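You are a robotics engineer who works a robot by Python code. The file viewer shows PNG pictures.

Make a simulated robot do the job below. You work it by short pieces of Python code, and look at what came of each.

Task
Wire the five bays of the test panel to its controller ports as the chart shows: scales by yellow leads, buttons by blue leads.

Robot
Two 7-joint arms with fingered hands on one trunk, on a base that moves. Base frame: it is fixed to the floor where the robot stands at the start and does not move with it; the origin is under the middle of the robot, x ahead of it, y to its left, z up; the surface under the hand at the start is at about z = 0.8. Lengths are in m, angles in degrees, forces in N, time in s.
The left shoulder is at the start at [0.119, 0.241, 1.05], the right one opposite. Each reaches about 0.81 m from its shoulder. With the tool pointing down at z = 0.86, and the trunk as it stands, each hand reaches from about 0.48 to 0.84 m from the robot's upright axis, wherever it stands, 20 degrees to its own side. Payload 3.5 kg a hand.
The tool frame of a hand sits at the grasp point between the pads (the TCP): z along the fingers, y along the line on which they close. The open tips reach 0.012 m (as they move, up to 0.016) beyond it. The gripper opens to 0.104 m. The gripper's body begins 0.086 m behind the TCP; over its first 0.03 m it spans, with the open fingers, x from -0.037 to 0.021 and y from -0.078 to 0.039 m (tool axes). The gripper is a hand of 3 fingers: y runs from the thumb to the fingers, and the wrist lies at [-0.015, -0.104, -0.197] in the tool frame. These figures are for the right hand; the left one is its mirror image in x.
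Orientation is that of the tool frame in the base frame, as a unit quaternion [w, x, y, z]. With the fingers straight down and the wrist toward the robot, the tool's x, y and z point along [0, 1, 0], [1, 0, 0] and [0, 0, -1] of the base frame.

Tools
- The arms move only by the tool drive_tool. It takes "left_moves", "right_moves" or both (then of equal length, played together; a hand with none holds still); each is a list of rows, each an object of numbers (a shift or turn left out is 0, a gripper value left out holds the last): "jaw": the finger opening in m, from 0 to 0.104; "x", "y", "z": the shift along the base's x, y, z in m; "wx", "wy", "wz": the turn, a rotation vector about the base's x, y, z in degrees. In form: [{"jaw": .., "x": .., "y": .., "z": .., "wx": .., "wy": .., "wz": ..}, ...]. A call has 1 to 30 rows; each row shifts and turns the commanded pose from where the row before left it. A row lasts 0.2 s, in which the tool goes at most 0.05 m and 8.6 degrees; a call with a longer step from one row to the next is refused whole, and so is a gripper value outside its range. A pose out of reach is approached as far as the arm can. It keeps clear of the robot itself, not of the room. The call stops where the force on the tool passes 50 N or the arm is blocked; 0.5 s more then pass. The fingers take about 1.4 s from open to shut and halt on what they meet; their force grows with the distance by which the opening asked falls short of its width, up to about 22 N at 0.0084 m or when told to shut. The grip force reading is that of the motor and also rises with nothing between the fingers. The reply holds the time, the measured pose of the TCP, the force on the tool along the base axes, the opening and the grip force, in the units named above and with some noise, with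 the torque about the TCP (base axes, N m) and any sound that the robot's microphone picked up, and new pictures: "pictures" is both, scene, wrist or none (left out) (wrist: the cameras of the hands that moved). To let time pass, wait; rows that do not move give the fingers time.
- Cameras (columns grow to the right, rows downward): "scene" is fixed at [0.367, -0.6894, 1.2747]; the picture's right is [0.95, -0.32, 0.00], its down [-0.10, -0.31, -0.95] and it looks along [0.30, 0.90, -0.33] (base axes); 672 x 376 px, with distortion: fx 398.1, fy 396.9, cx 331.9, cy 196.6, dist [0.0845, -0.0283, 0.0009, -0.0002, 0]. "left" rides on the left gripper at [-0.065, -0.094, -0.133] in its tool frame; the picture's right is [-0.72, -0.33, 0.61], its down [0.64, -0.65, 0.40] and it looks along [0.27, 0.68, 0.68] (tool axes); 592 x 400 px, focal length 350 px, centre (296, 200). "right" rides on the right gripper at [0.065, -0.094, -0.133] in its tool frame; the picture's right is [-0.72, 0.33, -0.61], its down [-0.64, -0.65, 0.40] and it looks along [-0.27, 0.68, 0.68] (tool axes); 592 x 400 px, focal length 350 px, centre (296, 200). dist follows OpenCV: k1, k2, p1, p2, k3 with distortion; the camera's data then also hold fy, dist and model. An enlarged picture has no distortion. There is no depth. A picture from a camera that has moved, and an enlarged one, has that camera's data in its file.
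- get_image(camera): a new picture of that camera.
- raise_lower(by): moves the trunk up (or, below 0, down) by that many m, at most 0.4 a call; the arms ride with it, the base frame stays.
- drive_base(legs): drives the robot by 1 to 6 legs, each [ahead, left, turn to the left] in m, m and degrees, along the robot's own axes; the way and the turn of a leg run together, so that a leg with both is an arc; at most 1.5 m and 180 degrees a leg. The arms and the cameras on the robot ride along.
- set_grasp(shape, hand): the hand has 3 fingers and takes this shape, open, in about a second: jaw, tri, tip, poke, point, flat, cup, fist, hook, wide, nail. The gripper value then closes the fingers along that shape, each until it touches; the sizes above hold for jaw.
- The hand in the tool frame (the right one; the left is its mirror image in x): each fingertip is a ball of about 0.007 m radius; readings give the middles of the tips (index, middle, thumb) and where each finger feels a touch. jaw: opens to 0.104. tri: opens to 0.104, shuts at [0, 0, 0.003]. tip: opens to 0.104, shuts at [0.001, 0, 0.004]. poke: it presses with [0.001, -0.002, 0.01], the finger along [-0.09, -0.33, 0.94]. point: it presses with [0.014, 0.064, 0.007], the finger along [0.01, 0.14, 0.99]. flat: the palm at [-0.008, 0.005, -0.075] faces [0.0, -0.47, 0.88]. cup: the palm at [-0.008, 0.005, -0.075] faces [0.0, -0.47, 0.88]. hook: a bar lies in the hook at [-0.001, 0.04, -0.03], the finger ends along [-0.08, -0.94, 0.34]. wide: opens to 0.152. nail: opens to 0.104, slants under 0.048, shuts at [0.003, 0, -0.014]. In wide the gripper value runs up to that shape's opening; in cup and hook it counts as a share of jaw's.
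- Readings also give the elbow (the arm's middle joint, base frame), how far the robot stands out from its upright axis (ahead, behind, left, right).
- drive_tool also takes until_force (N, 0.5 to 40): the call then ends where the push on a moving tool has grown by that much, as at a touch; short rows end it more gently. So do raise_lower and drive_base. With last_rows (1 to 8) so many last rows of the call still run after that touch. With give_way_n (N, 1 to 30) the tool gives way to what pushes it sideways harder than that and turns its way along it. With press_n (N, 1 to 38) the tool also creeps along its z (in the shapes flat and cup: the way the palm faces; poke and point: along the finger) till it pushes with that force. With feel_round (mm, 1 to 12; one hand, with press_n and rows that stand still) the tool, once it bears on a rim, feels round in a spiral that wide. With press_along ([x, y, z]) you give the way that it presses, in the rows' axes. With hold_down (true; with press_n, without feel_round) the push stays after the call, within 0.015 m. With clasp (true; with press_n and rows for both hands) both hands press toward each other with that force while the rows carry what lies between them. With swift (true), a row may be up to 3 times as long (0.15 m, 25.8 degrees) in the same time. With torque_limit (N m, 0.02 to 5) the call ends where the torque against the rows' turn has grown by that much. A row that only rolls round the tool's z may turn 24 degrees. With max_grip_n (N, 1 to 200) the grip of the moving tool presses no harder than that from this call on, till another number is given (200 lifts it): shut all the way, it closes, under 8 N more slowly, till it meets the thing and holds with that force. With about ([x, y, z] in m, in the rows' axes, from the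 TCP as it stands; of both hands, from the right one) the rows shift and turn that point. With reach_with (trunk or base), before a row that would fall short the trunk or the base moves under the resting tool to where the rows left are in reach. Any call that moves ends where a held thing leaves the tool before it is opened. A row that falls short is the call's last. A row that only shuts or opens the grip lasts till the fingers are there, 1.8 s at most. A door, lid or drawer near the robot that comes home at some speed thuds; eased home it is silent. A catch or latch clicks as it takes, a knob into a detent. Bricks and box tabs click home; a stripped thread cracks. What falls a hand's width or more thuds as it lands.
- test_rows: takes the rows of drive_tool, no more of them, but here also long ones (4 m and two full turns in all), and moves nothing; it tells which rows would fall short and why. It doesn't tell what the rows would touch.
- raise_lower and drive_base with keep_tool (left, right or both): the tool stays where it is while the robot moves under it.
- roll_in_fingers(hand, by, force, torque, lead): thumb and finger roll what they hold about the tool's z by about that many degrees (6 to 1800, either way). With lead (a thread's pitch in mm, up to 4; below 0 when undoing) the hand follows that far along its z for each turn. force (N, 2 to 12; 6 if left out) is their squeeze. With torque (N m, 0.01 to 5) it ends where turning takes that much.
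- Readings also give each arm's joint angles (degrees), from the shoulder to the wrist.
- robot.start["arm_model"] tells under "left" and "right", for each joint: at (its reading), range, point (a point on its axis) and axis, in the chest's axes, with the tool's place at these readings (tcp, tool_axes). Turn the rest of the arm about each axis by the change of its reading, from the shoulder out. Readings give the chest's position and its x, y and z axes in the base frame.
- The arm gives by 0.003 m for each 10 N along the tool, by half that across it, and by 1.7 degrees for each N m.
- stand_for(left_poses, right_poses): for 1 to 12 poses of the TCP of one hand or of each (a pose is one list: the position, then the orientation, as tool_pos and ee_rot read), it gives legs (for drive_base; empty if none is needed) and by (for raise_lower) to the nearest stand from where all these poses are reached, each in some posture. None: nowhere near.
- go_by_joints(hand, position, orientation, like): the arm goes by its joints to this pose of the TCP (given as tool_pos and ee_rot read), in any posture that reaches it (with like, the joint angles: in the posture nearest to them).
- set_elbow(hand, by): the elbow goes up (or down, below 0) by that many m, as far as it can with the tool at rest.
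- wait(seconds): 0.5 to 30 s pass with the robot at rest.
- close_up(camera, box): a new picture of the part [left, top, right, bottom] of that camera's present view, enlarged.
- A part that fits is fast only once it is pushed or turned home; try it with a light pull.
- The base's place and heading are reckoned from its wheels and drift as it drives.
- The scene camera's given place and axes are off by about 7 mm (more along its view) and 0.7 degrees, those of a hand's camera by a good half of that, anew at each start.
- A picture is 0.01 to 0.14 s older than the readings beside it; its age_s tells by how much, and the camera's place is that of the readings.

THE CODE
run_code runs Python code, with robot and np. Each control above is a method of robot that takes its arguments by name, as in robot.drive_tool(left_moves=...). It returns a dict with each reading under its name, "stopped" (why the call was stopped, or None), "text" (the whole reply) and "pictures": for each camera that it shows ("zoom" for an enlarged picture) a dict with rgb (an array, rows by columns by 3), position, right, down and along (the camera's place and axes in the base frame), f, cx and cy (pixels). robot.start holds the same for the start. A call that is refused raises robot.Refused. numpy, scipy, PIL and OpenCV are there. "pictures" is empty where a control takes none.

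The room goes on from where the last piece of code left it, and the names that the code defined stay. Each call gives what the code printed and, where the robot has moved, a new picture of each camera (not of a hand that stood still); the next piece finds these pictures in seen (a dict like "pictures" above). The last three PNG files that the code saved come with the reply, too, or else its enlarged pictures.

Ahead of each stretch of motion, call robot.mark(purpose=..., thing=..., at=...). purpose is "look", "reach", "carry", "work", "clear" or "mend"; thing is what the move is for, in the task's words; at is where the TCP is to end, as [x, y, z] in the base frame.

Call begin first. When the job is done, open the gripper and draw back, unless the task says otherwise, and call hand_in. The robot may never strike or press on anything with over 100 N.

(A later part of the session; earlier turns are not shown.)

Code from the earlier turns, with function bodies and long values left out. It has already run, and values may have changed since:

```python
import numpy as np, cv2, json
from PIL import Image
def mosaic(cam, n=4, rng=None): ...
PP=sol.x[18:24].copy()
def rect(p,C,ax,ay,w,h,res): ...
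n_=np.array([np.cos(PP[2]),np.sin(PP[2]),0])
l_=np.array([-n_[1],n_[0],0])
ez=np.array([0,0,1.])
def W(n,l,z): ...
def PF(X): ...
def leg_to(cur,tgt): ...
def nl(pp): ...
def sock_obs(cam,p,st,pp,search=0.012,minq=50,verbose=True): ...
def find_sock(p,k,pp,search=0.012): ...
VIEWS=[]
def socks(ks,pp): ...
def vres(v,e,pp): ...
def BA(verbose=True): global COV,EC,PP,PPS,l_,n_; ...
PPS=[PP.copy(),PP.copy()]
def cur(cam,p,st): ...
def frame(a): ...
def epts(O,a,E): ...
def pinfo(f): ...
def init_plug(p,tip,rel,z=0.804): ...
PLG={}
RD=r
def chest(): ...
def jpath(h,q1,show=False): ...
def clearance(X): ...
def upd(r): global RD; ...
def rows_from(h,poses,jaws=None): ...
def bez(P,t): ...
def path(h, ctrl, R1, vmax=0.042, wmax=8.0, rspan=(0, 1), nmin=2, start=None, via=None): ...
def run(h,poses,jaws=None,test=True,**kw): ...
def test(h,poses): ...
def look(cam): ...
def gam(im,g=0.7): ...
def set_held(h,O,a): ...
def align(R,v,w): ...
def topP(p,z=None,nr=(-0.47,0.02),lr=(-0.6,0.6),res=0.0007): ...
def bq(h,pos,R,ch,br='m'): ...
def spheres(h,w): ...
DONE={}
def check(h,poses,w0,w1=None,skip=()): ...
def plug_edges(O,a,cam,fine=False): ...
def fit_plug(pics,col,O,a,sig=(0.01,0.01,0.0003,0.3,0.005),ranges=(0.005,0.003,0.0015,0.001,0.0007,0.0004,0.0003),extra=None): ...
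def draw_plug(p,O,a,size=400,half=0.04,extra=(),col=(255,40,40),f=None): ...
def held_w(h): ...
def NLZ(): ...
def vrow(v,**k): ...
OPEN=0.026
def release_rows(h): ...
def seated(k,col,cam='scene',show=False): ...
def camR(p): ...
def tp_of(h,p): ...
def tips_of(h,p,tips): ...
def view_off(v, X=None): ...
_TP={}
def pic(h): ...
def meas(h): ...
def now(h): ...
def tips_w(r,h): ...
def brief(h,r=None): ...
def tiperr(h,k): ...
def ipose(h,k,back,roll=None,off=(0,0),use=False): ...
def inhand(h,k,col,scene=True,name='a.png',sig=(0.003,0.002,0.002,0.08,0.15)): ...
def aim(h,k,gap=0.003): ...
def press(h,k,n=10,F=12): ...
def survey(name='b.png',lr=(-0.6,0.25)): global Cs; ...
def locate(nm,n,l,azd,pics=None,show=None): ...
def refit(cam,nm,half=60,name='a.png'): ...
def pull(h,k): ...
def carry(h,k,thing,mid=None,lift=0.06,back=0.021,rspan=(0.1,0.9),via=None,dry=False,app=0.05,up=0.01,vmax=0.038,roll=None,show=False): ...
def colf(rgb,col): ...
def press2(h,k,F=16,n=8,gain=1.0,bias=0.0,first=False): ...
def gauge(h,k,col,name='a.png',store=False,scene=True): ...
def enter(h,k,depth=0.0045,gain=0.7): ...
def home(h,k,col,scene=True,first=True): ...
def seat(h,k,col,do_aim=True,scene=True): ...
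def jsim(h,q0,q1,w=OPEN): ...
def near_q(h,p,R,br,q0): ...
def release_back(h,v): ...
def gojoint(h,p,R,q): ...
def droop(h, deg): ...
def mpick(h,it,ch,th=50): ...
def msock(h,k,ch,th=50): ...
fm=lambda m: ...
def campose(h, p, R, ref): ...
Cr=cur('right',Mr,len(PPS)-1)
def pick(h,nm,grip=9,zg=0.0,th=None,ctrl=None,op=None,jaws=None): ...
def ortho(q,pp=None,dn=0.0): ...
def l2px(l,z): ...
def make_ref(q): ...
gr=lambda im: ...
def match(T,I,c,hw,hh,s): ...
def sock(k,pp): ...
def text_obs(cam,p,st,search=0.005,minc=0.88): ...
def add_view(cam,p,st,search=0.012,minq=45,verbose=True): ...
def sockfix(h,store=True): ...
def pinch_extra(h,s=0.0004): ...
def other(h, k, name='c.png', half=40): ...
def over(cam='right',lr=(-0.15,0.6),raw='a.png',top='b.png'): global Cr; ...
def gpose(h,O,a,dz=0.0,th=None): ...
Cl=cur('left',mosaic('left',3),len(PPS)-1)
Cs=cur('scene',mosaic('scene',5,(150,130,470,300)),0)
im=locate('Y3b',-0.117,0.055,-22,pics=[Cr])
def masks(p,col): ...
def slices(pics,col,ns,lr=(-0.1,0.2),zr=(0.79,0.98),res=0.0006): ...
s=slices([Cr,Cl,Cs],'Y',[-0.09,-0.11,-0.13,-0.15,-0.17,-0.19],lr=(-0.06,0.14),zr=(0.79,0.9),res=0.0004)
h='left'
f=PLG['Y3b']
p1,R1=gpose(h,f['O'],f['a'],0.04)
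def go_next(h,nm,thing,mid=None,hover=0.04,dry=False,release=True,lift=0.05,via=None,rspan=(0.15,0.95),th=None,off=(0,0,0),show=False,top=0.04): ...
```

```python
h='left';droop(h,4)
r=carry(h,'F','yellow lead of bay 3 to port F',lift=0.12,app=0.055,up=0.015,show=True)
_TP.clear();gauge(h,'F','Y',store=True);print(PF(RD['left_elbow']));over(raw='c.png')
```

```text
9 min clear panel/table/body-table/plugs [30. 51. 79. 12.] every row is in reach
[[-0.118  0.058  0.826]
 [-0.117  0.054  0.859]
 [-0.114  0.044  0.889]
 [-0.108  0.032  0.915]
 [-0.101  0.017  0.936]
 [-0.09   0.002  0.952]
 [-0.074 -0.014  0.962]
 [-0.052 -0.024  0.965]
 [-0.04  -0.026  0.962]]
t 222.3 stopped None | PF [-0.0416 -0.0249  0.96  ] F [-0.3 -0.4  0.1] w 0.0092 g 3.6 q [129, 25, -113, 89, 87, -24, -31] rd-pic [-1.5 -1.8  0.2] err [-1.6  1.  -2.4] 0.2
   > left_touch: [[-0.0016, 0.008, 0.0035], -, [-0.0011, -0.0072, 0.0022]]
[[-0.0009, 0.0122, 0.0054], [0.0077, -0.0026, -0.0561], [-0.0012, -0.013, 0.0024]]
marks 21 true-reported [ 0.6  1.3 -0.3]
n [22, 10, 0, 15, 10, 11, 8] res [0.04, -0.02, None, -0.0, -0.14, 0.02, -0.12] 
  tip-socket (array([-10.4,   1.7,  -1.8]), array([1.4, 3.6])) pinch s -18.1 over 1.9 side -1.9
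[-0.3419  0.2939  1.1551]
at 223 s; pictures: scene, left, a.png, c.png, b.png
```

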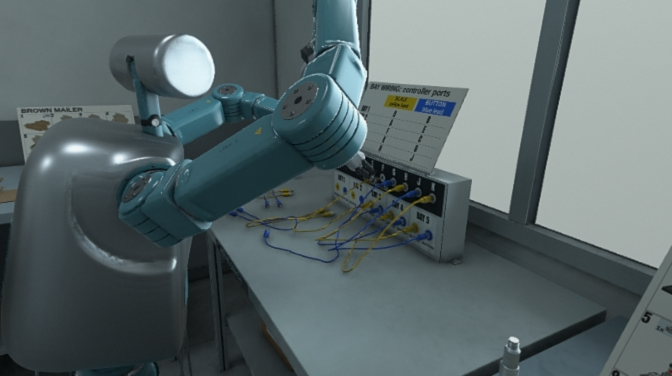

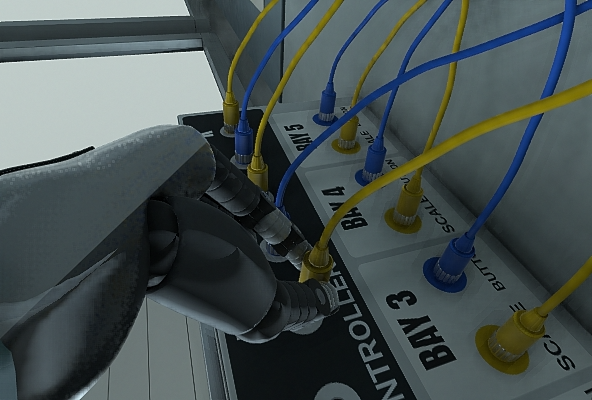

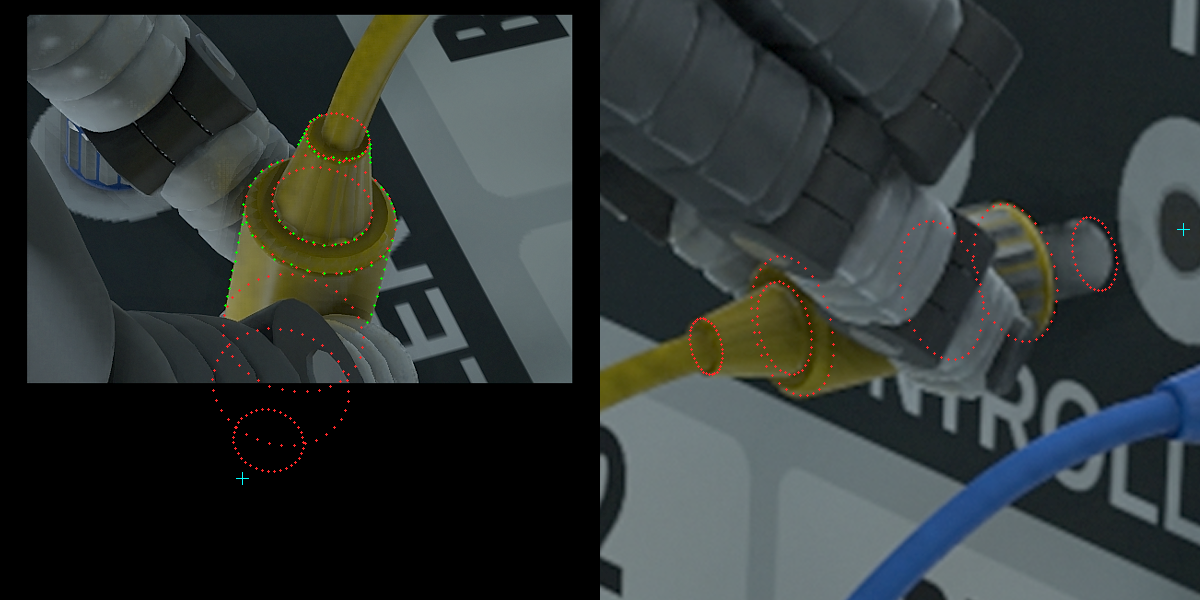

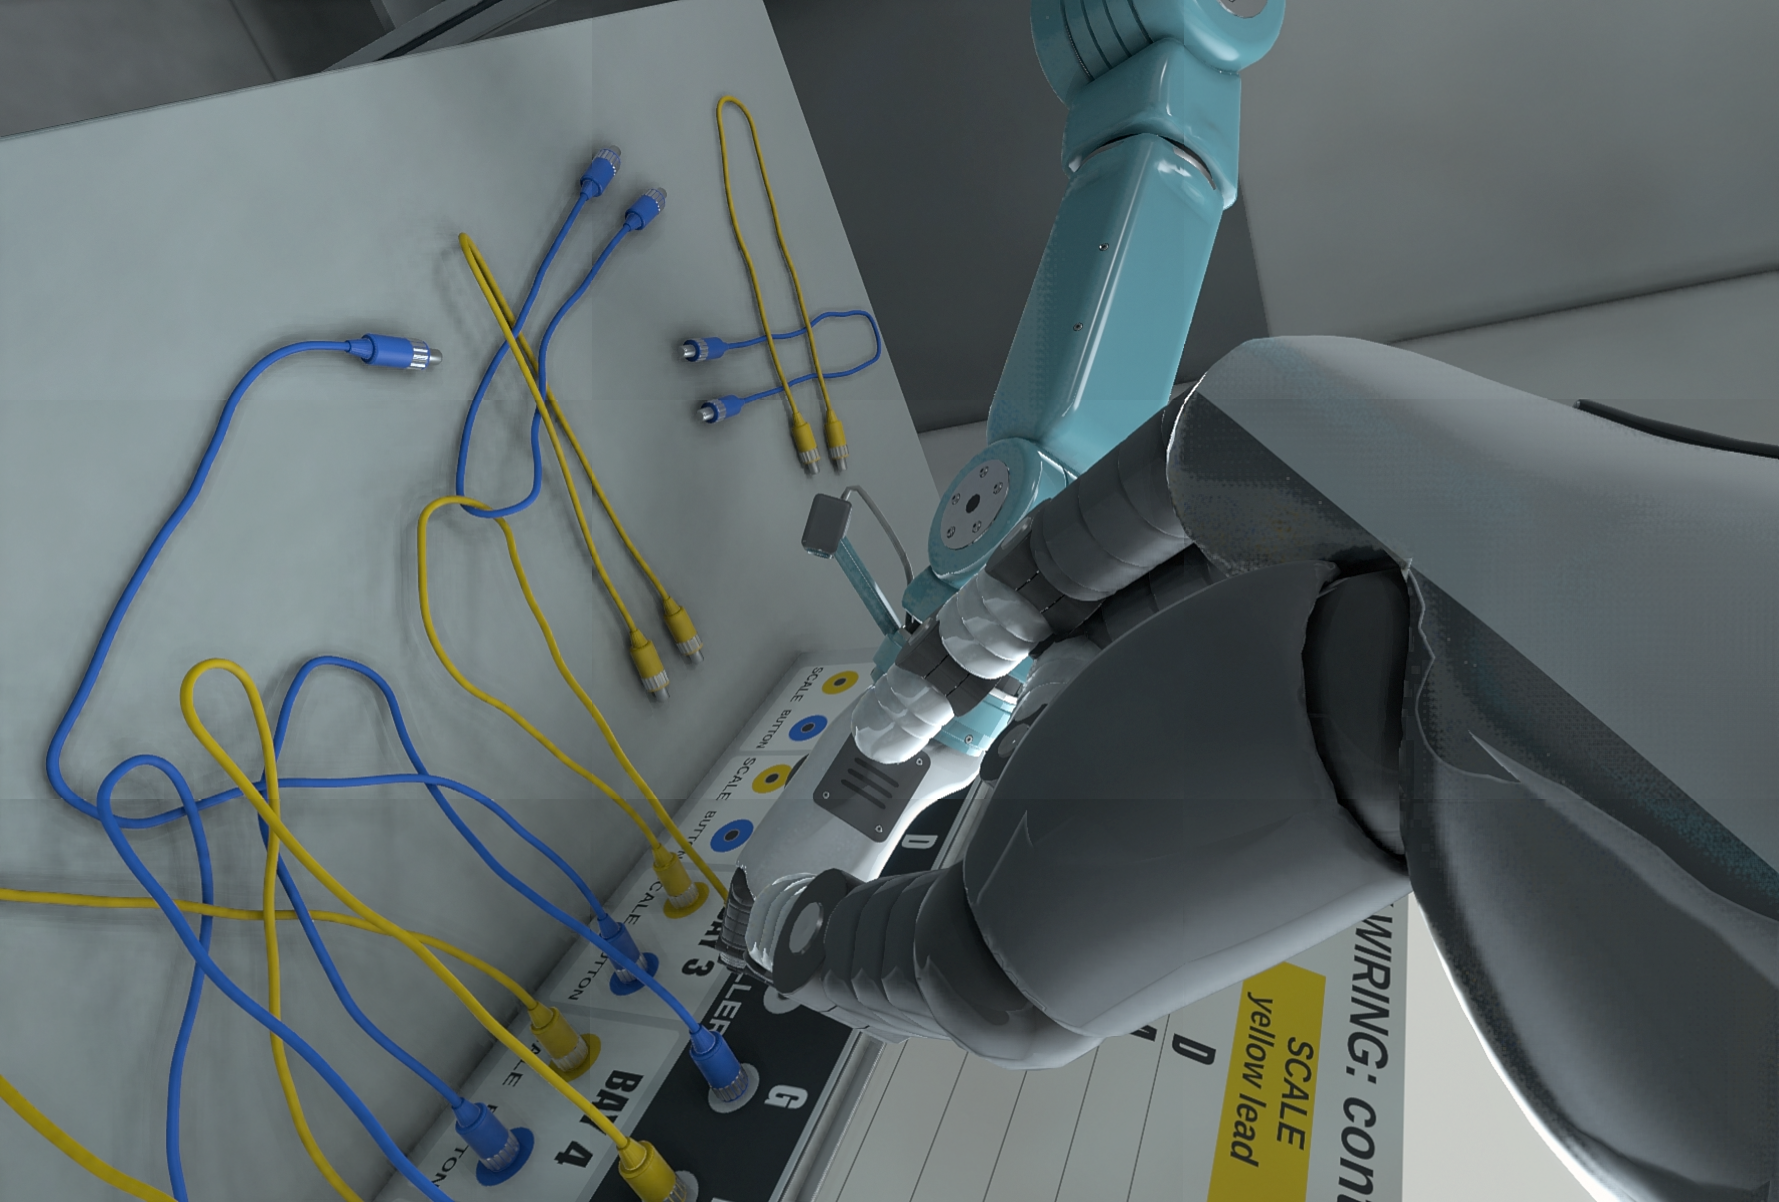

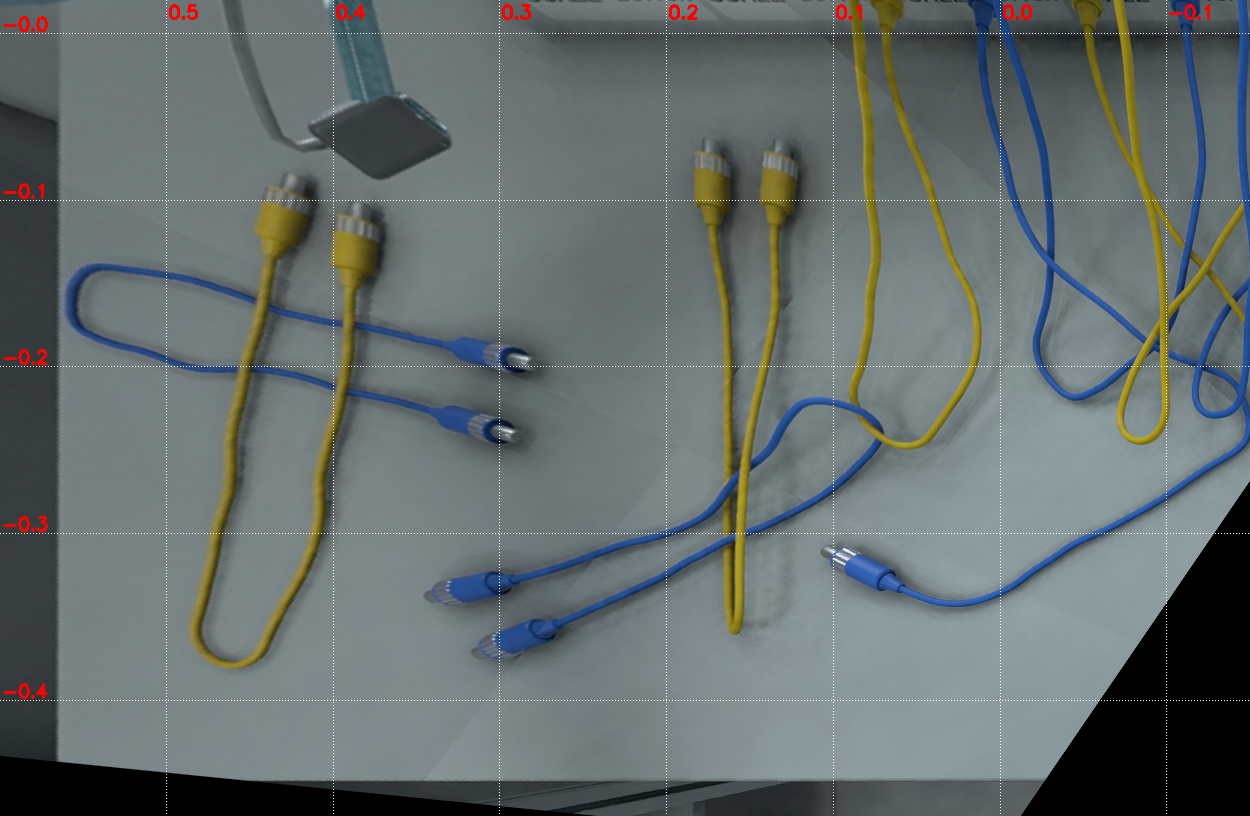

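```python
ok=seat('left','F','Y');print(ok)
if ok: DONE['F']='Y3b'
```

```text
t 224.2 stopped None | PF [-0.0333 -0.0257  0.9643] F [-0.3  0.8 -0.3] w 0.0071 g 4.2 q [126, 24, -108, 82, 100, -30, -45] rd-pic [-2.  -1.  -0.5] err [0.7 0.1 0.5] 0.5
   > left_touch: [[-0.0011, 0.0059, 0.0048], -, [-0.0011, -0.0083, 0.0027]]
marks 21 true-reported [ 0.1 -0.1 -0.8]
n [21, 10, 0, 15, 10, 10, 7] res [0.05, 0.02, None, 0.01, -0.12, 0.07, -0.02] 
  tip-socket (array([-3.3, -0.5,  1.4]), array([0.8, 2.3])) pinch s -17.6 over 2.1 side -2.4
t 226.3 stopped None | PF [-0.0255 -0.0262  0.9635] F [-2.9  0.8 -0.7] w 0.0101 g 8.8 q [124, 23, -108, 79, 102, -30, -48] rd-pic [-1.2 -0.7  1. ] 
   > left_touch: [[-0.0017, 0.0076, 0.0044], -, [-0.0008, -0.0077, 0.0032]]
(array([ 4.5, -1. ,  0.6]), array([0.7, 2.2]))
marks 21 true-reported [-0.5  1.1 -0.1]
n [21, 10, 0, 16, 10, 11, 9] res [0.03, 0.01, None, 0.0, -0.14, 0.03, -0.01] 
  tip-socket (array([2.7, 0.3, 0.2]), array([1.6, 0.2])) pinch s -16.4 over 2.3 side -2.2
t 228.2 stopped None | PF [-0.0167 -0.0247  0.9633] F [-10.2  -1.5  -1. ] w 0.0089 g 19.9 q [123, 22, -106, 76, 104, -32, -52] rd-pic [-0.8 -2.4  2. ] 
   > left_touch: [[-0.0007, 0.0062, 0.0035], -, [-0.0024, -0.0082, 0.0041]]
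   > heard: snap
[[-0.0004, 0.0099, 0.0037], [0.0079, -0.0019, -0.0587], [-0.0014, -0.0128, 0.0027]]
marks 22 true-reported [-0.2 -0.6  0.2]
n [20, 10, 0, 15, 11, 11, 10] res [0.05, -0.01, None, 0.0, 0.03, 0.03, 0.0] 
  tip-socket (array([10.8,  0.4,  0. ]), array([ 1.6, -0.2])) pinch s -15.7 over 2.5 side -2.4
t 229.3 stopped None | PF [-0.0185 -0.0238  0.9634] F [ 4.  -0.7 -1.2] w 0.0081 g 20.0 q [123, 23, -106, 78, 102, -31, -50] rd-pic [-1.6 -1.1  0.3] 
   > left_touch: [[-0.0023, 0.0068, 0.0043], -, [0.0006, -0.007, 0.0029]]
pull moved [-2.6  2.2 -1.6] [[-0.002, 0.0105, 0.0043], [0.0079, -0.0019, -0.0587], [0.0016, -0.0124, 0.0026]]
True
at 229 s; pictures: scene, left, b.png, c.png, a.png
```

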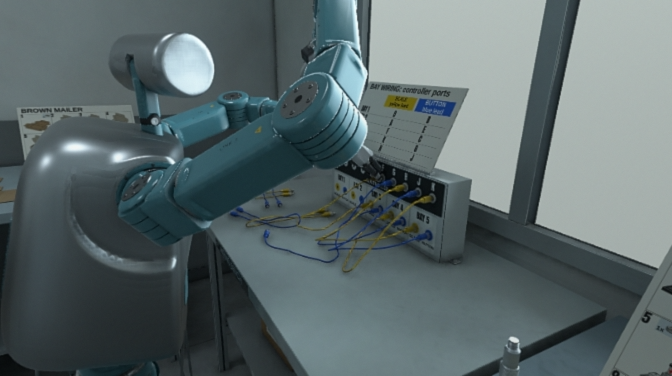

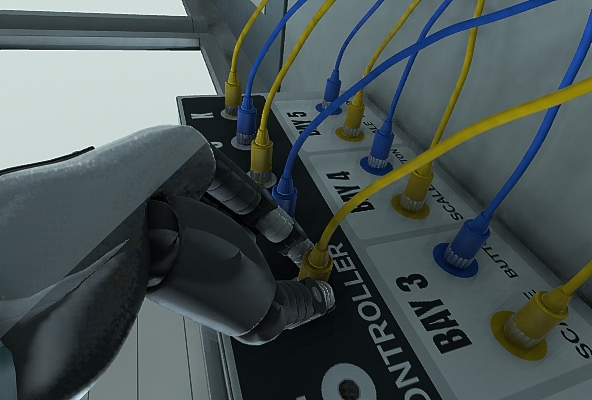

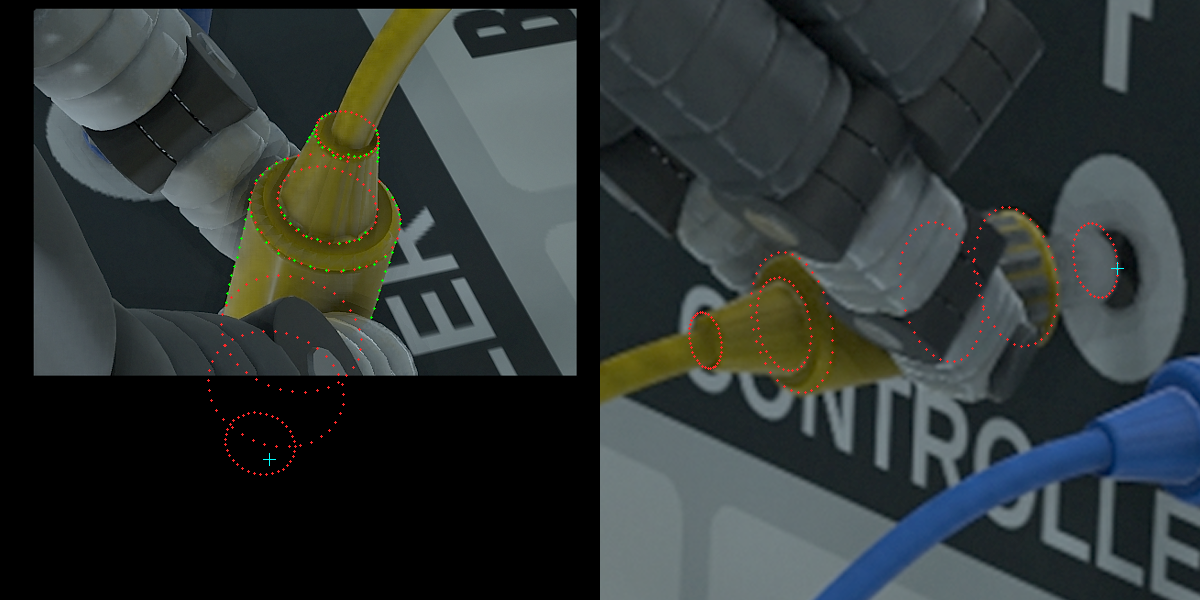

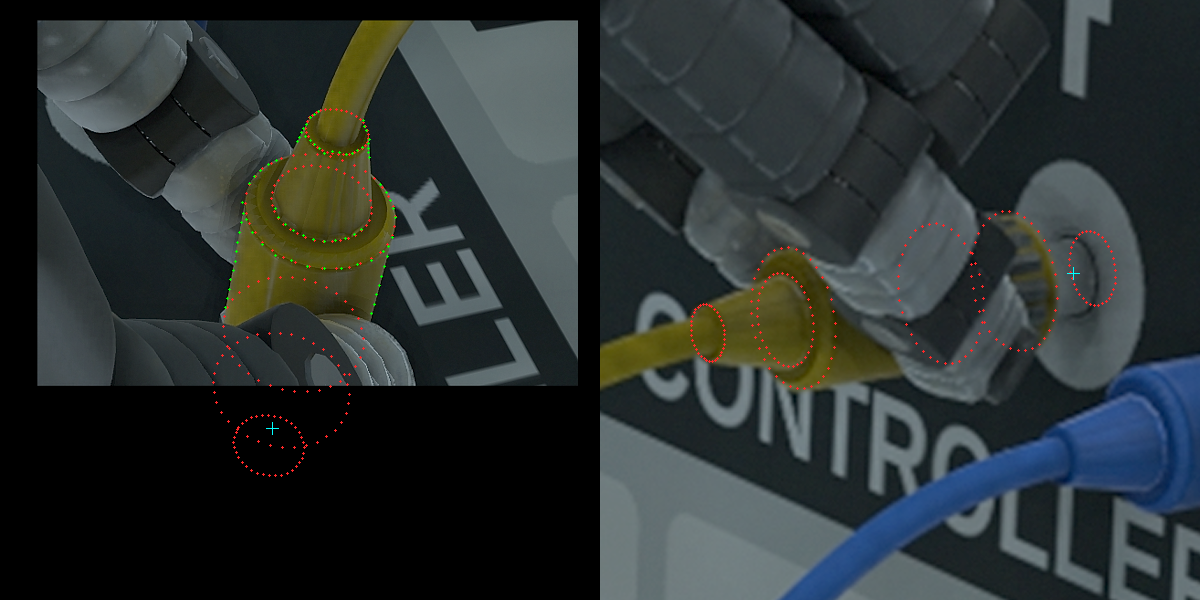

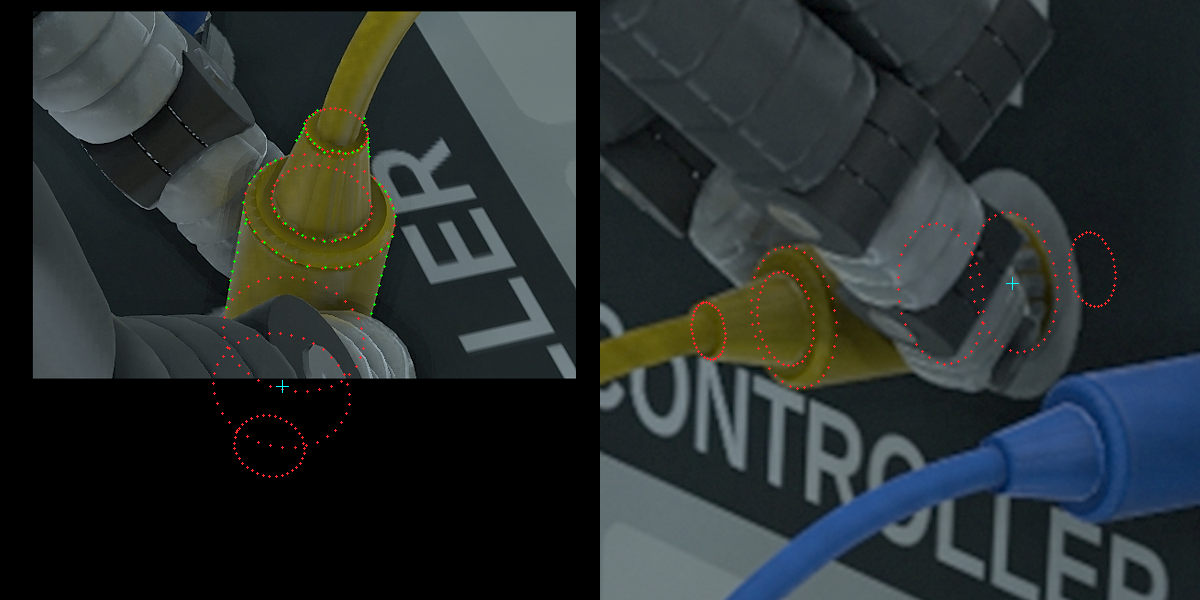

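```python
h='left';over(raw=None)
ims=[locate('Y4a',-0.093,0.170,4,pics=[Cr]),locate('Y4b',-0.093,0.129,-5,pics=[Cr])];Image.fromarray(np.hstack(ims)).save('c.png')
r=go_next(h,'Y4a','yellow lead for bay 1 scale',lift=0.05,mid=[W(-0.09,0.12,0.98)],show=True)
print(PF(RD['left_elbow']));refit(h,'Y4a');Image.fromarray(np.hstack([seated('F','Y'),seated('B3','B','right')])).save('c.png')
```

```text
Y4a O [-0.0768  0.1707  0.805 ] az 1.4 pitch -0.0 n [24, 10, 11, 8, 0, 0, 0] res [-0.18, -0.41, -0.04, -0.05, None, None, None] sd [0.3 0.3 0.3 1.3 0.2]
Y4b O [-0.0768  0.1303  0.805 ] az -4.8 pitch -0.0 n [24, 10, 11, 8, 0, 0, 0] res [-0.16, -0.3, -0.06, -0.06, None, None, None] sd [0.2 0.3 0.3 1.2 0.2]
9 min clear panel/table/body-table/plugs [39. 40. 68. 12.] every row is in reach
[[-0.029 -0.019  0.976]
 [-0.049  0.009  0.984]
 [-0.063  0.043  0.978]
 [-0.074  0.076  0.965]
 [-0.083  0.107  0.945]
 [-0.09   0.135  0.921]
 [-0.095  0.157  0.891]
 [-0.098  0.17   0.862]
 [-0.098  0.172  0.849]]
opened 0.028 None None
t 233.7 stopped None | PF [-0.1     0.1712  0.8514] F [0.6 0.6 0.7] w 0.0279 g 0.0 q [120, 61, -120, 110, 74, -13, -46] rd-pic [-0.2 -0.8 -0.8] err [-2.2 -0.5  2.8] 0.6
[-0.4416  0.448   1.0781]
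Y4a O [-0.0761  0.169   0.806 ] az 1.6 pitch 0.5 n [14, 9, 10, 15, 7, 9, 11] res [0.01, 0.04, 0.0, -0.03, -0.21, 0.03, 0.02] sd [0.6 0.4 0.3 0.3 0.3] moved [ 0.7 -1.6  1. ]
F front to socket [-1.1 -0.1  0.1] [24, 10, 11, 16, 0, 0, 0]
B3 front to socket [-0.3 -0.8 -0.5] [19, 10, 8, 12, 0, 0, 0]
at 234 s; pictures: scene, left, b.png, a.png, c.png
```

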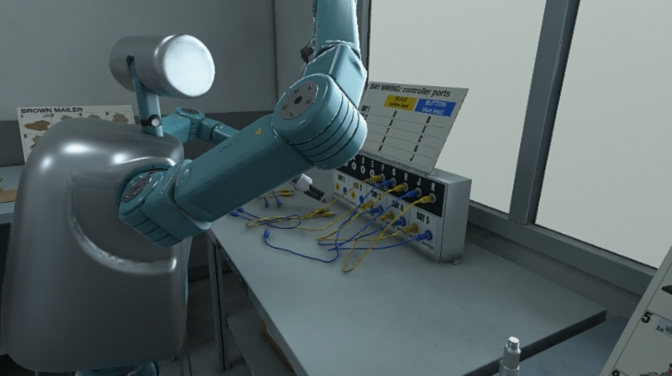

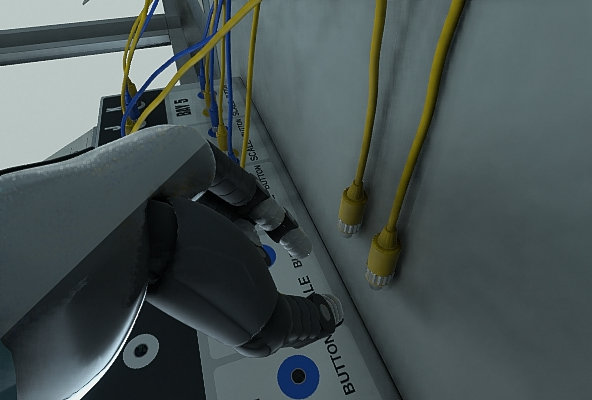

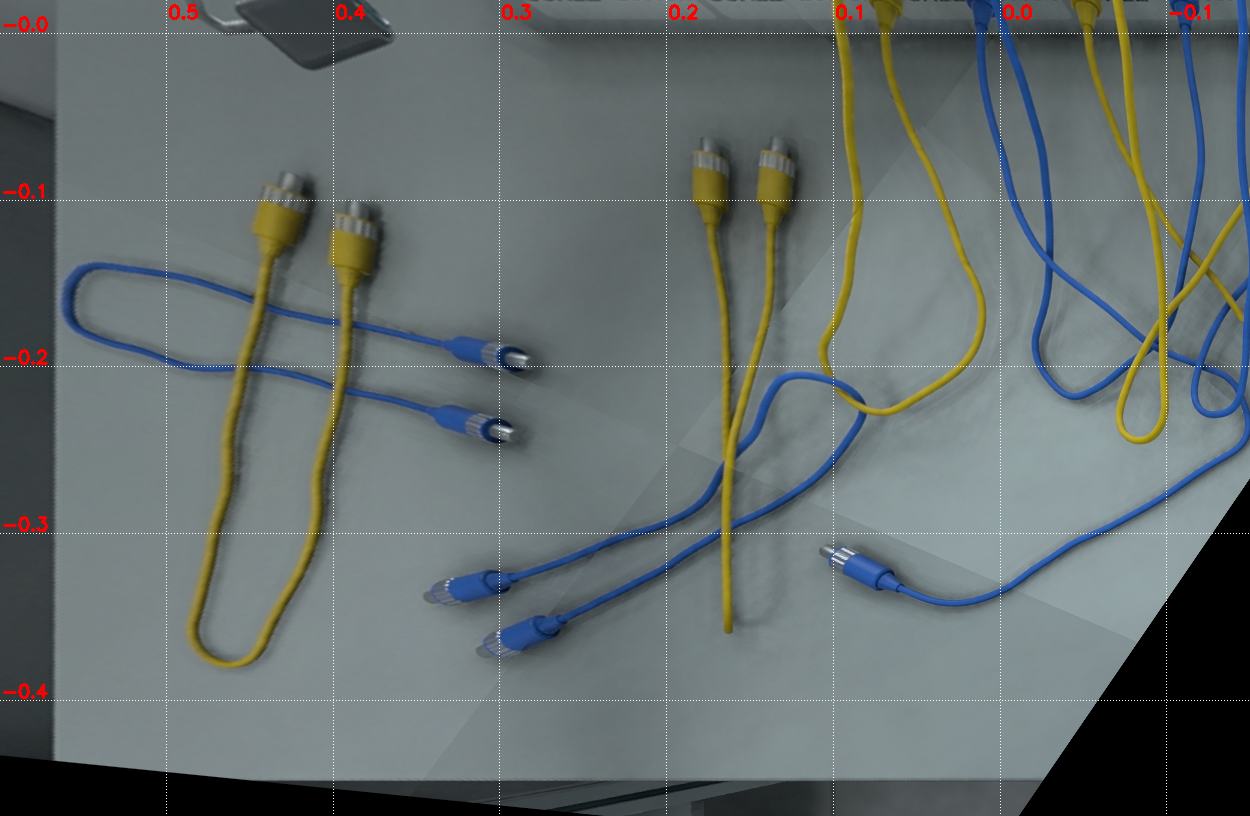

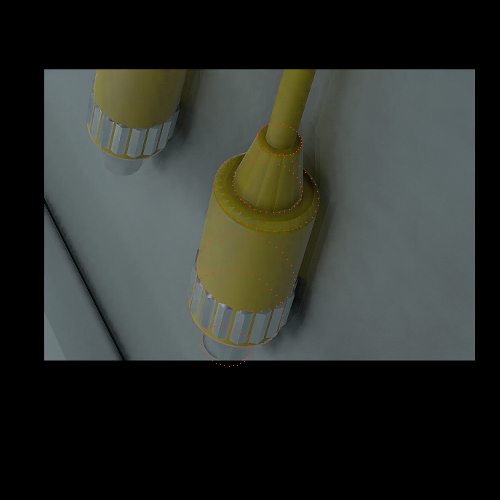

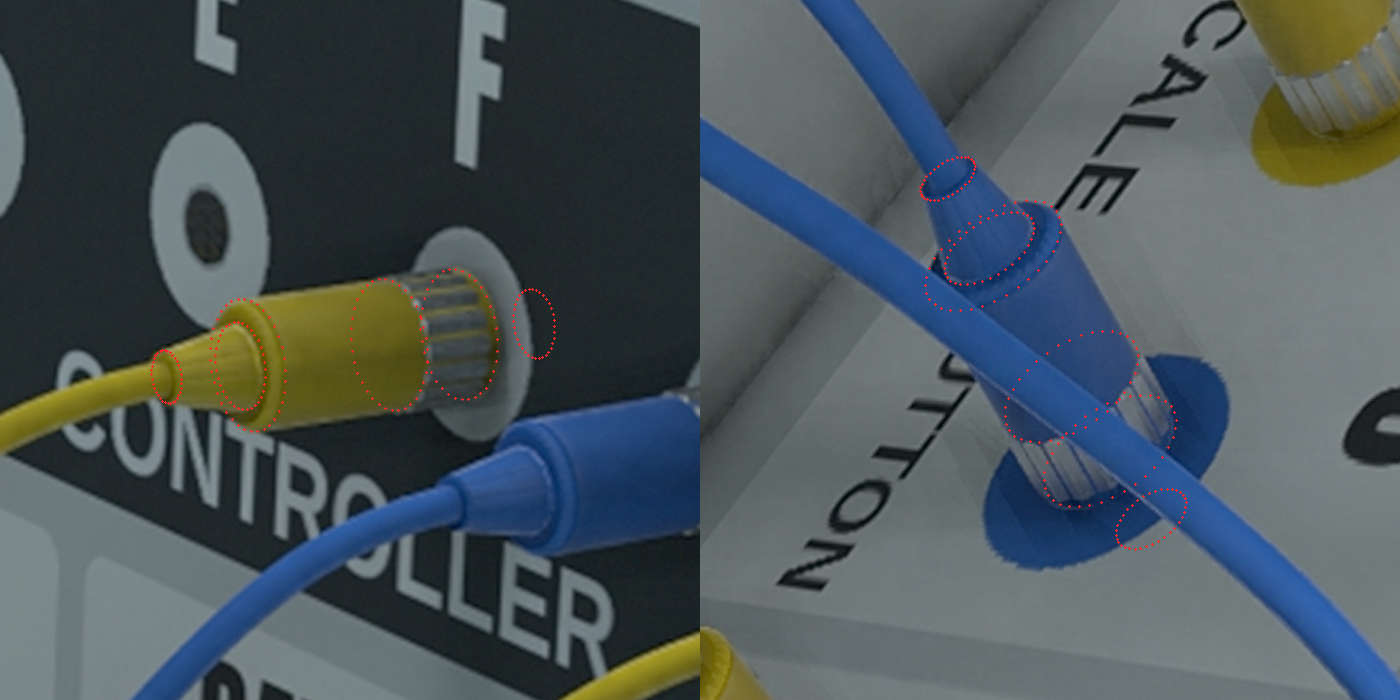

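```python
def seated2(keys,cam='scene',name='c.png',n=None):
    # registered on the panel's text, so that the camera's own error drops out
    st=0 if cam=='scene' else len(PPS)-1
    M_=mosaic('scene',6,(300,140,470,260)) if cam=='scene' else mosaic(cam,n or 4)
    m=add_view(cam,M_,st,search=0.005,verbose=False);v=VIEWS.pop() if m else None;ims=[]
    for k in keys:
        col='Y' if DONE[k][0]=='Y' else 'B';d=view_off(v,sock(k,PPS[st])) if m else np.zeros(3)
        z=cur(cam,M_,st);z['position']=z['position']+d
        f=fit_plug([z],col,sock(k,PP),n_,sig=(0.005,0.0002,0.0002,0.02,0.02),ranges=(0.003,0.0015,0.001))
        if f is None: print(k,'not seen');continue
        print(k,((f['O']-sock(k,PP))@NLZ()*1e3).round(1),sum(f['n']),'| cam',(d@NLZ()*1e3).round(1),m);ims.append(draw_plug(z,f['O'],f['a'],400,0.04))
    while len(ims)%4: ims.append(ims[0]*0)
    Image.fromarray(np.vstack([np.hstack(ims[i:i+4]) for i in range(0,len(ims),4)])).save(name)
seated2(['F','G','H','J','K','S3','B3','S4','B4','S5','B5'])
```

```text
F [-1.3 -0.1 -0. ] 58 | cam [0.  0.2 0.2] 48
G [-0.3 -0.1 -0.1] 57 | cam [0.1 0.2 0.2] 48
H [-0.1 -0.   0.1] 60 | cam [0.1 0.2 0.2] 48
J [0.1 0.2 0.3] 40 | cam [0.1 0.2 0.2] 48
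K [-0.1 -0.1  0.2] 60 | cam [0.1 0.2 0.1] 48
S3 [-0.3  0.1  0. ] 45 | cam [-0.1  0.2  0.2] 48
B3 [-1. -0. -0.] 61 | cam [-0.1  0.2  0.2] 48
S4 [0.2 0.1 0.2] 61 | cam [-0.1  0.2  0.2] 48
B4 [-0.1  0.   0. ] 40 | cam [-0.   0.2  0.2] 48
S5 [-0.1  0.   0.1] 61 | cam [-0.   0.2  0.2] 48
B5 [-0.7 -0.1  0. ] 61 | cam [-0.   0.2  0.1] 48
at 234 s; pictures: c.png
```

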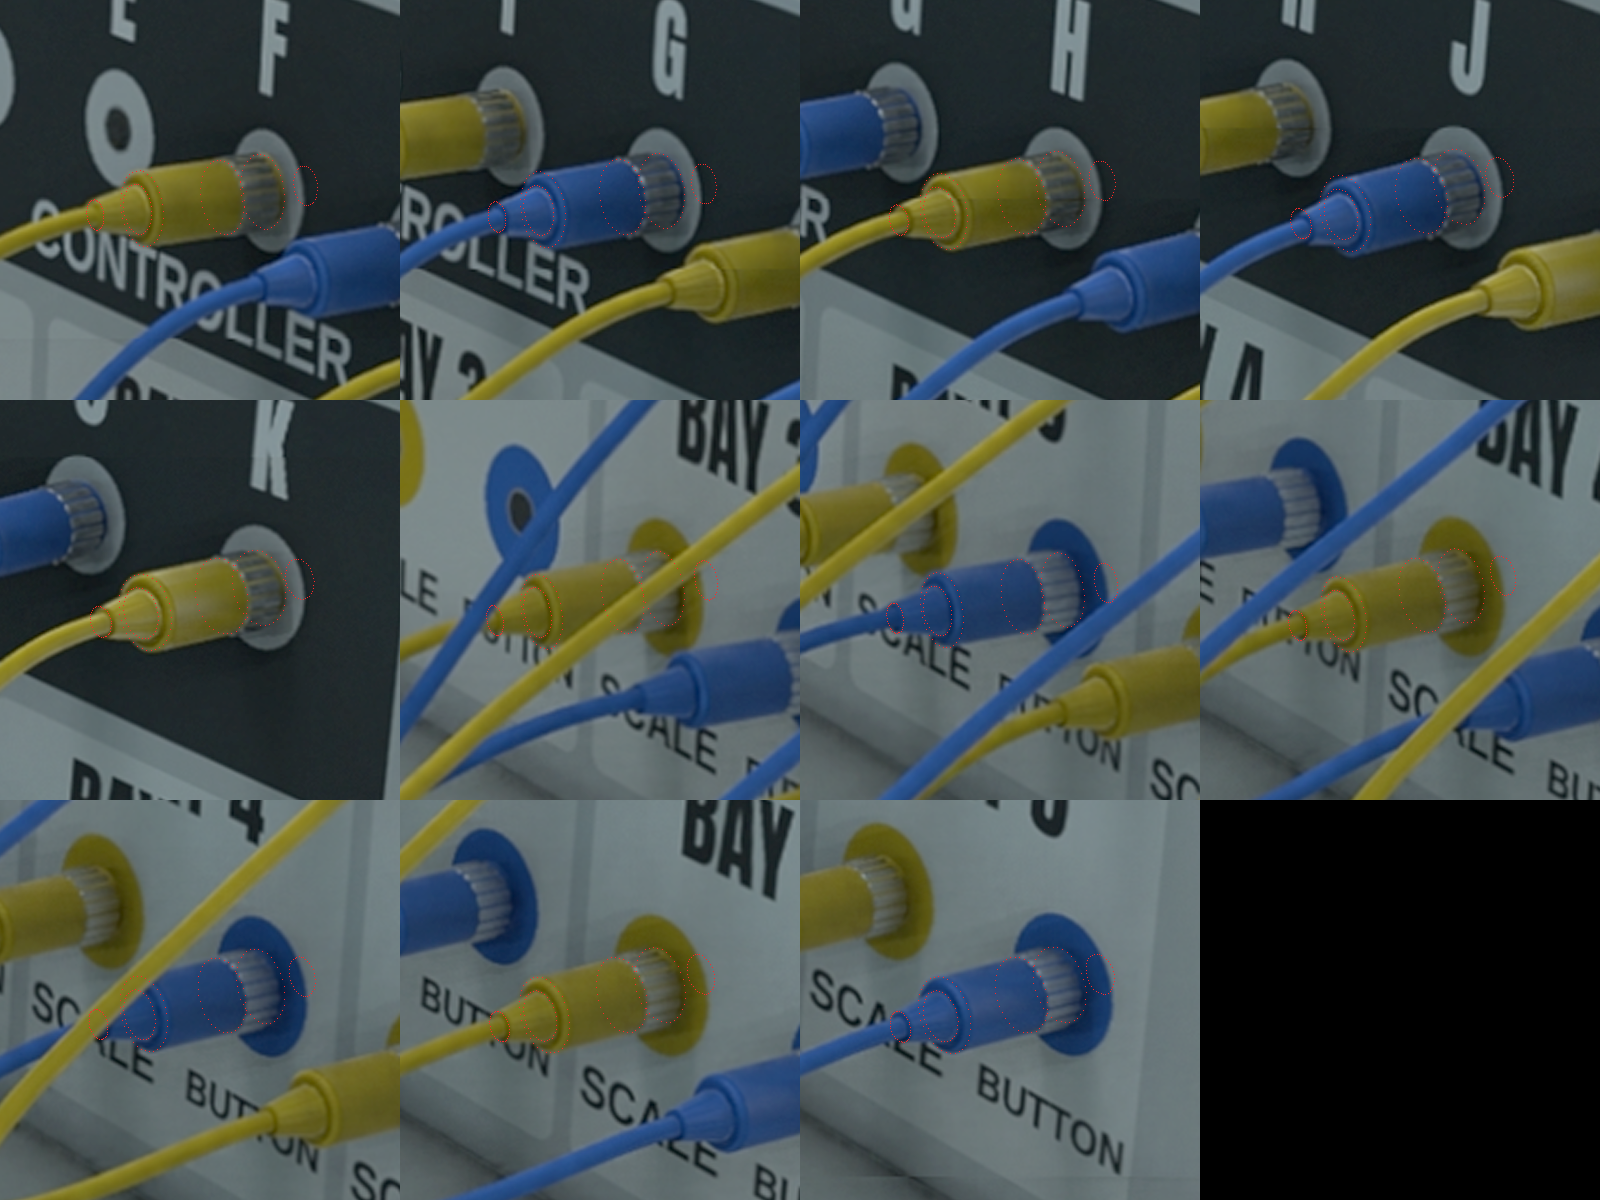

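```python
seated2(['G','H','S3','B3','S4','B4'],'right','a.png',6)
Image.fromarray(gam(mosaic('left',3)['rgb'],0.7)).save('b.png')
```

```text
G [-0.1  0.1  0. ] 59 | cam [-0.1  1.5  0.6] 37
H [-0.1  0.2  0. ] 52 | cam [-0.   1.5  0.5] 37
S3 [-0.5 -0.   0.1] 61 | cam [-0.2  1.6  0.7] 37
B3 [-0.8 -0.2 -0.1] 50 | cam [-0.2  1.6  0.6] 37
S4 [-0.1  0.1  0. ] 60 | cam [-0.1  1.6  0.6] 37
B4 [-0.1  0.1 -0. ] 60 | cam [-0.   1.6  0.5] 37
at 234 s; pictures: a.png, b.png
```

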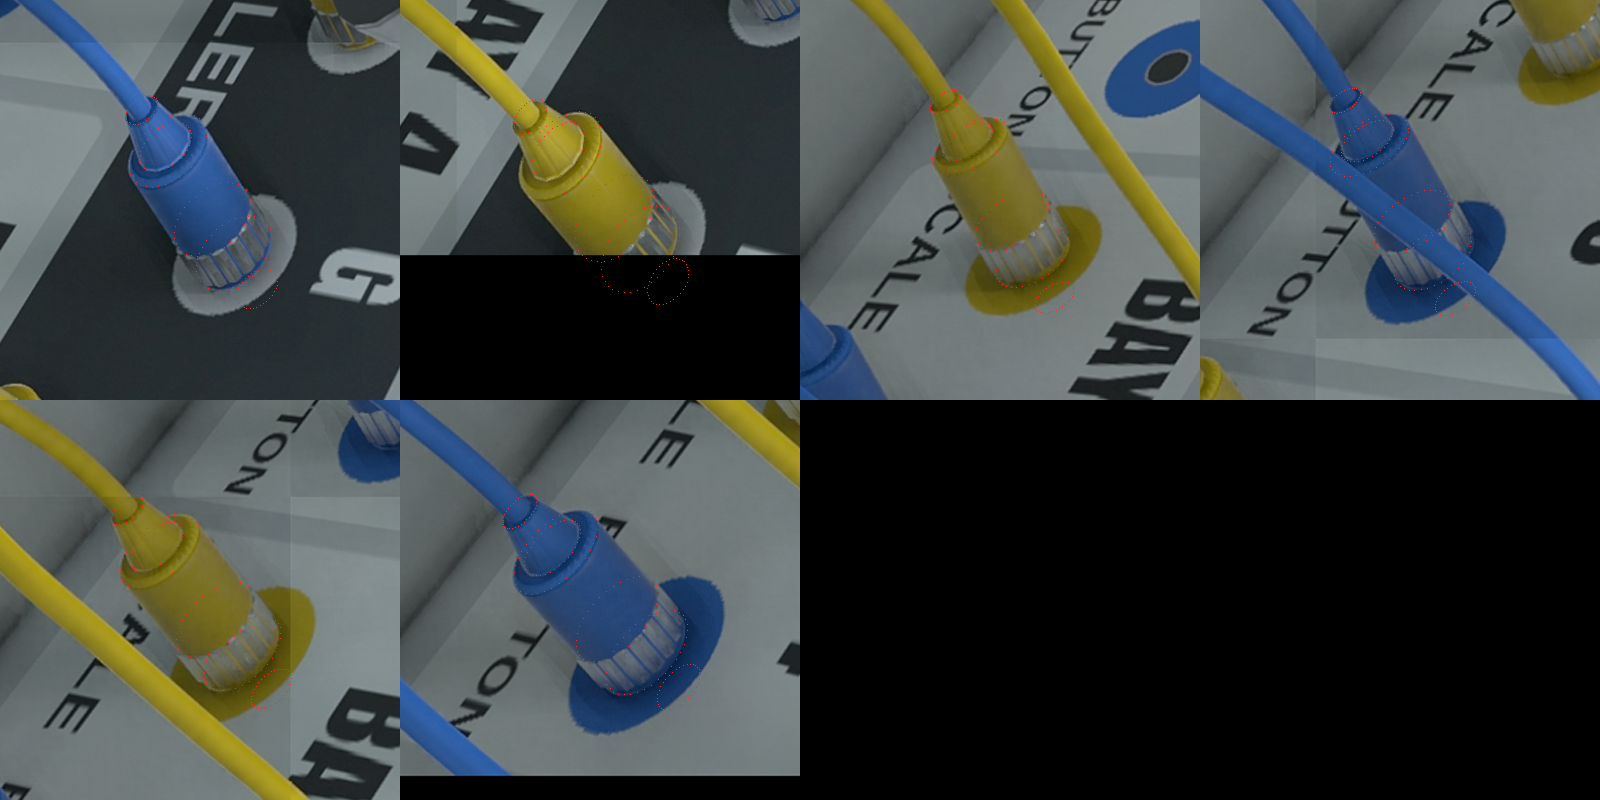

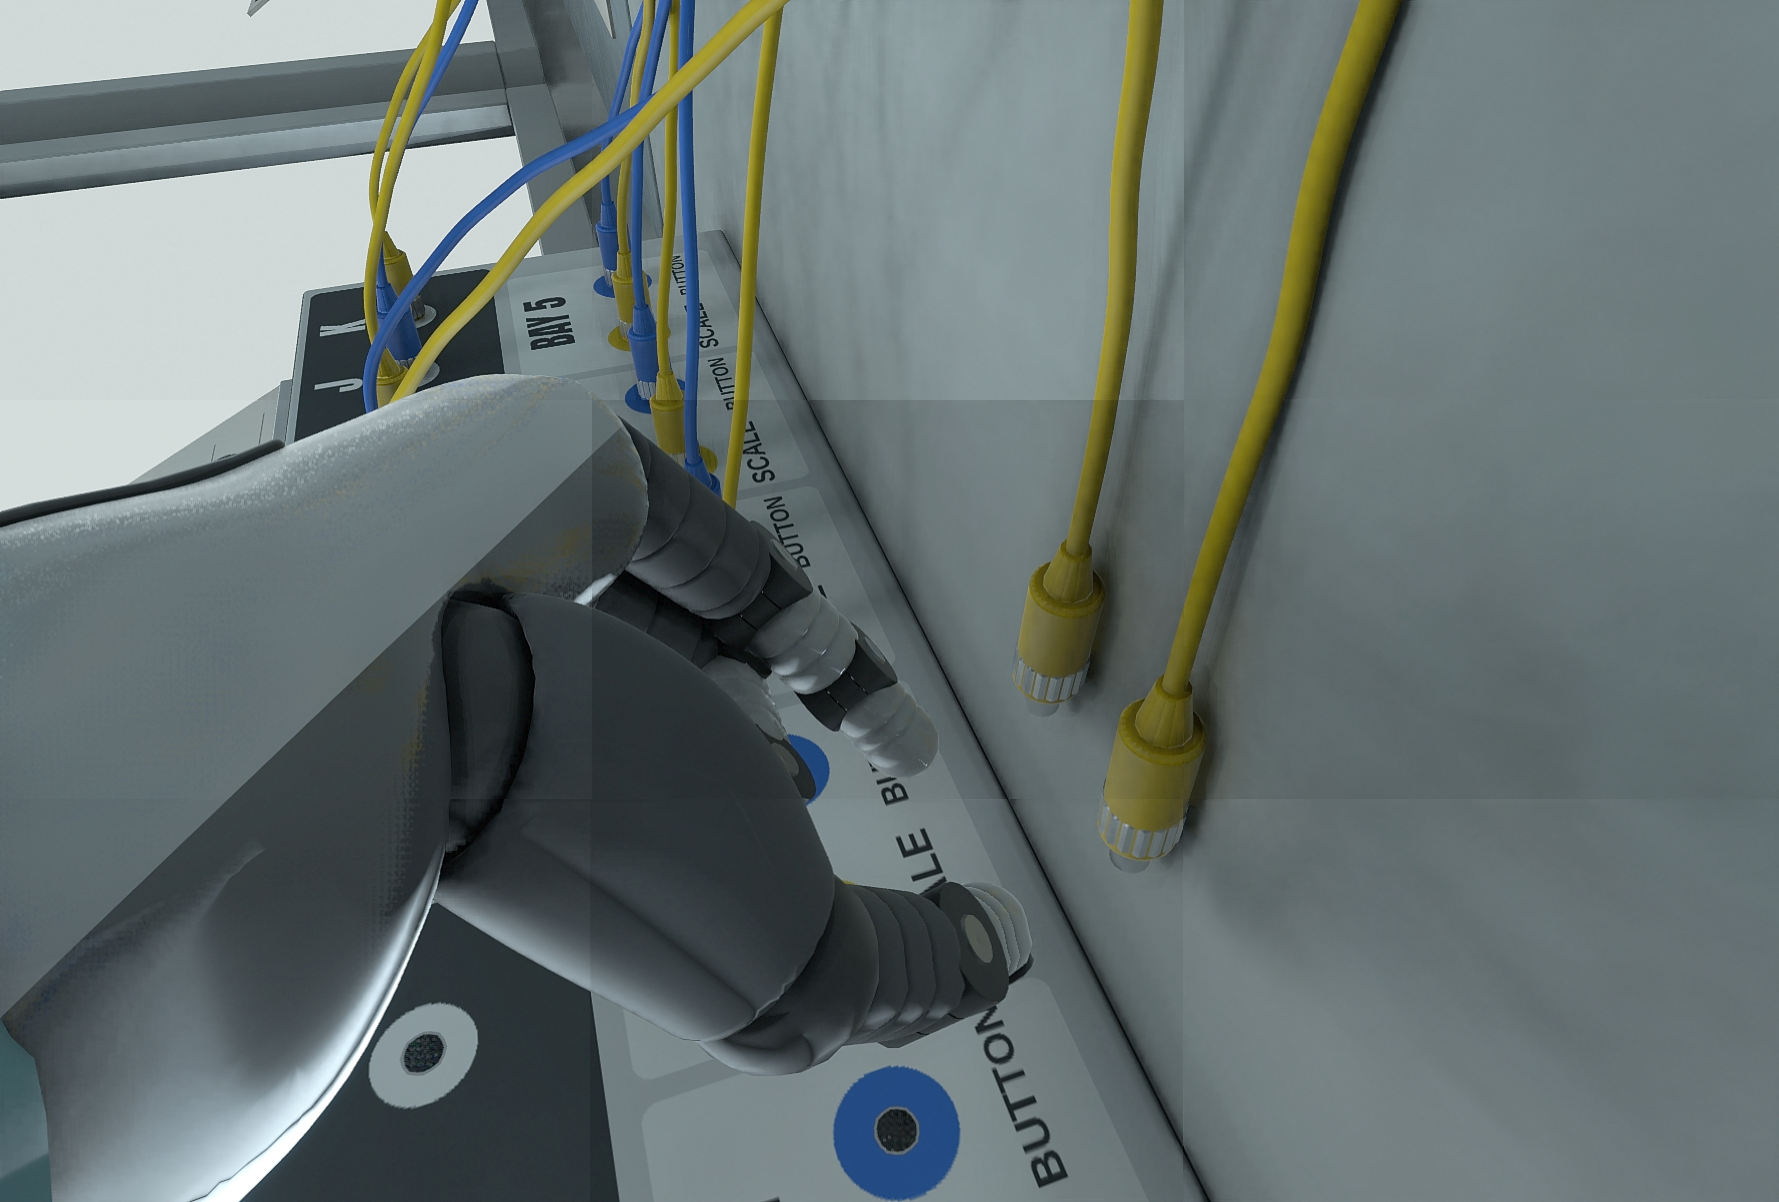

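```python
pick('left','Y4a');print(PF(RD['left_elbow']))
```

```text
t 234.9 stopped None | PF [-0.0975  0.1688  0.8125] F [-0.9  2.6  8.7] w 0.027 g 0.1 q [107, 61, -112, 108, 59, -12, -35] rd-pic [-0.2 -1.7  0.2] err [-0.3 -1.1  3.1] 0.8
   > left_touch: [[-0.0048, 0.0311, -0.0082], -, -]
short of aim [ 0.3  1.1 -3.1]
t 236.5 stopped None | PF [-0.0962  0.169   0.8093] F [ 0.2 -2.2  5. ] w 0.0103 g 9.3 q [107, 61, -112, 108, 58, -12, -35] rd-pic [-1.  -2.2  1.6] 
   > left_touch: [[-0.0009, 0.0081, 0.0071], -, [-0.0008, -0.0084, 0.0035]]
[[-0.0013, 0.0102, 0.0043], [0.0101, -0.0031, -0.0521], [-0.0003, -0.0141, 0.0029]]
O [-0.0775  0.1702  0.8054] az 3.0 pitch 0.1 n [11, 8, 0, 14, 10, 9, 8] res [0.01, 0.11, None, 0.02, -0.05, 0.16, 0.02] sd [0.5 0.3 0.1 0.6 0.3] 
 pinch s -16.4 over 1.0 side -1.7
[-0.4369  0.4447  1.0468]
at 236 s; pictures: scene, left, a.png
```

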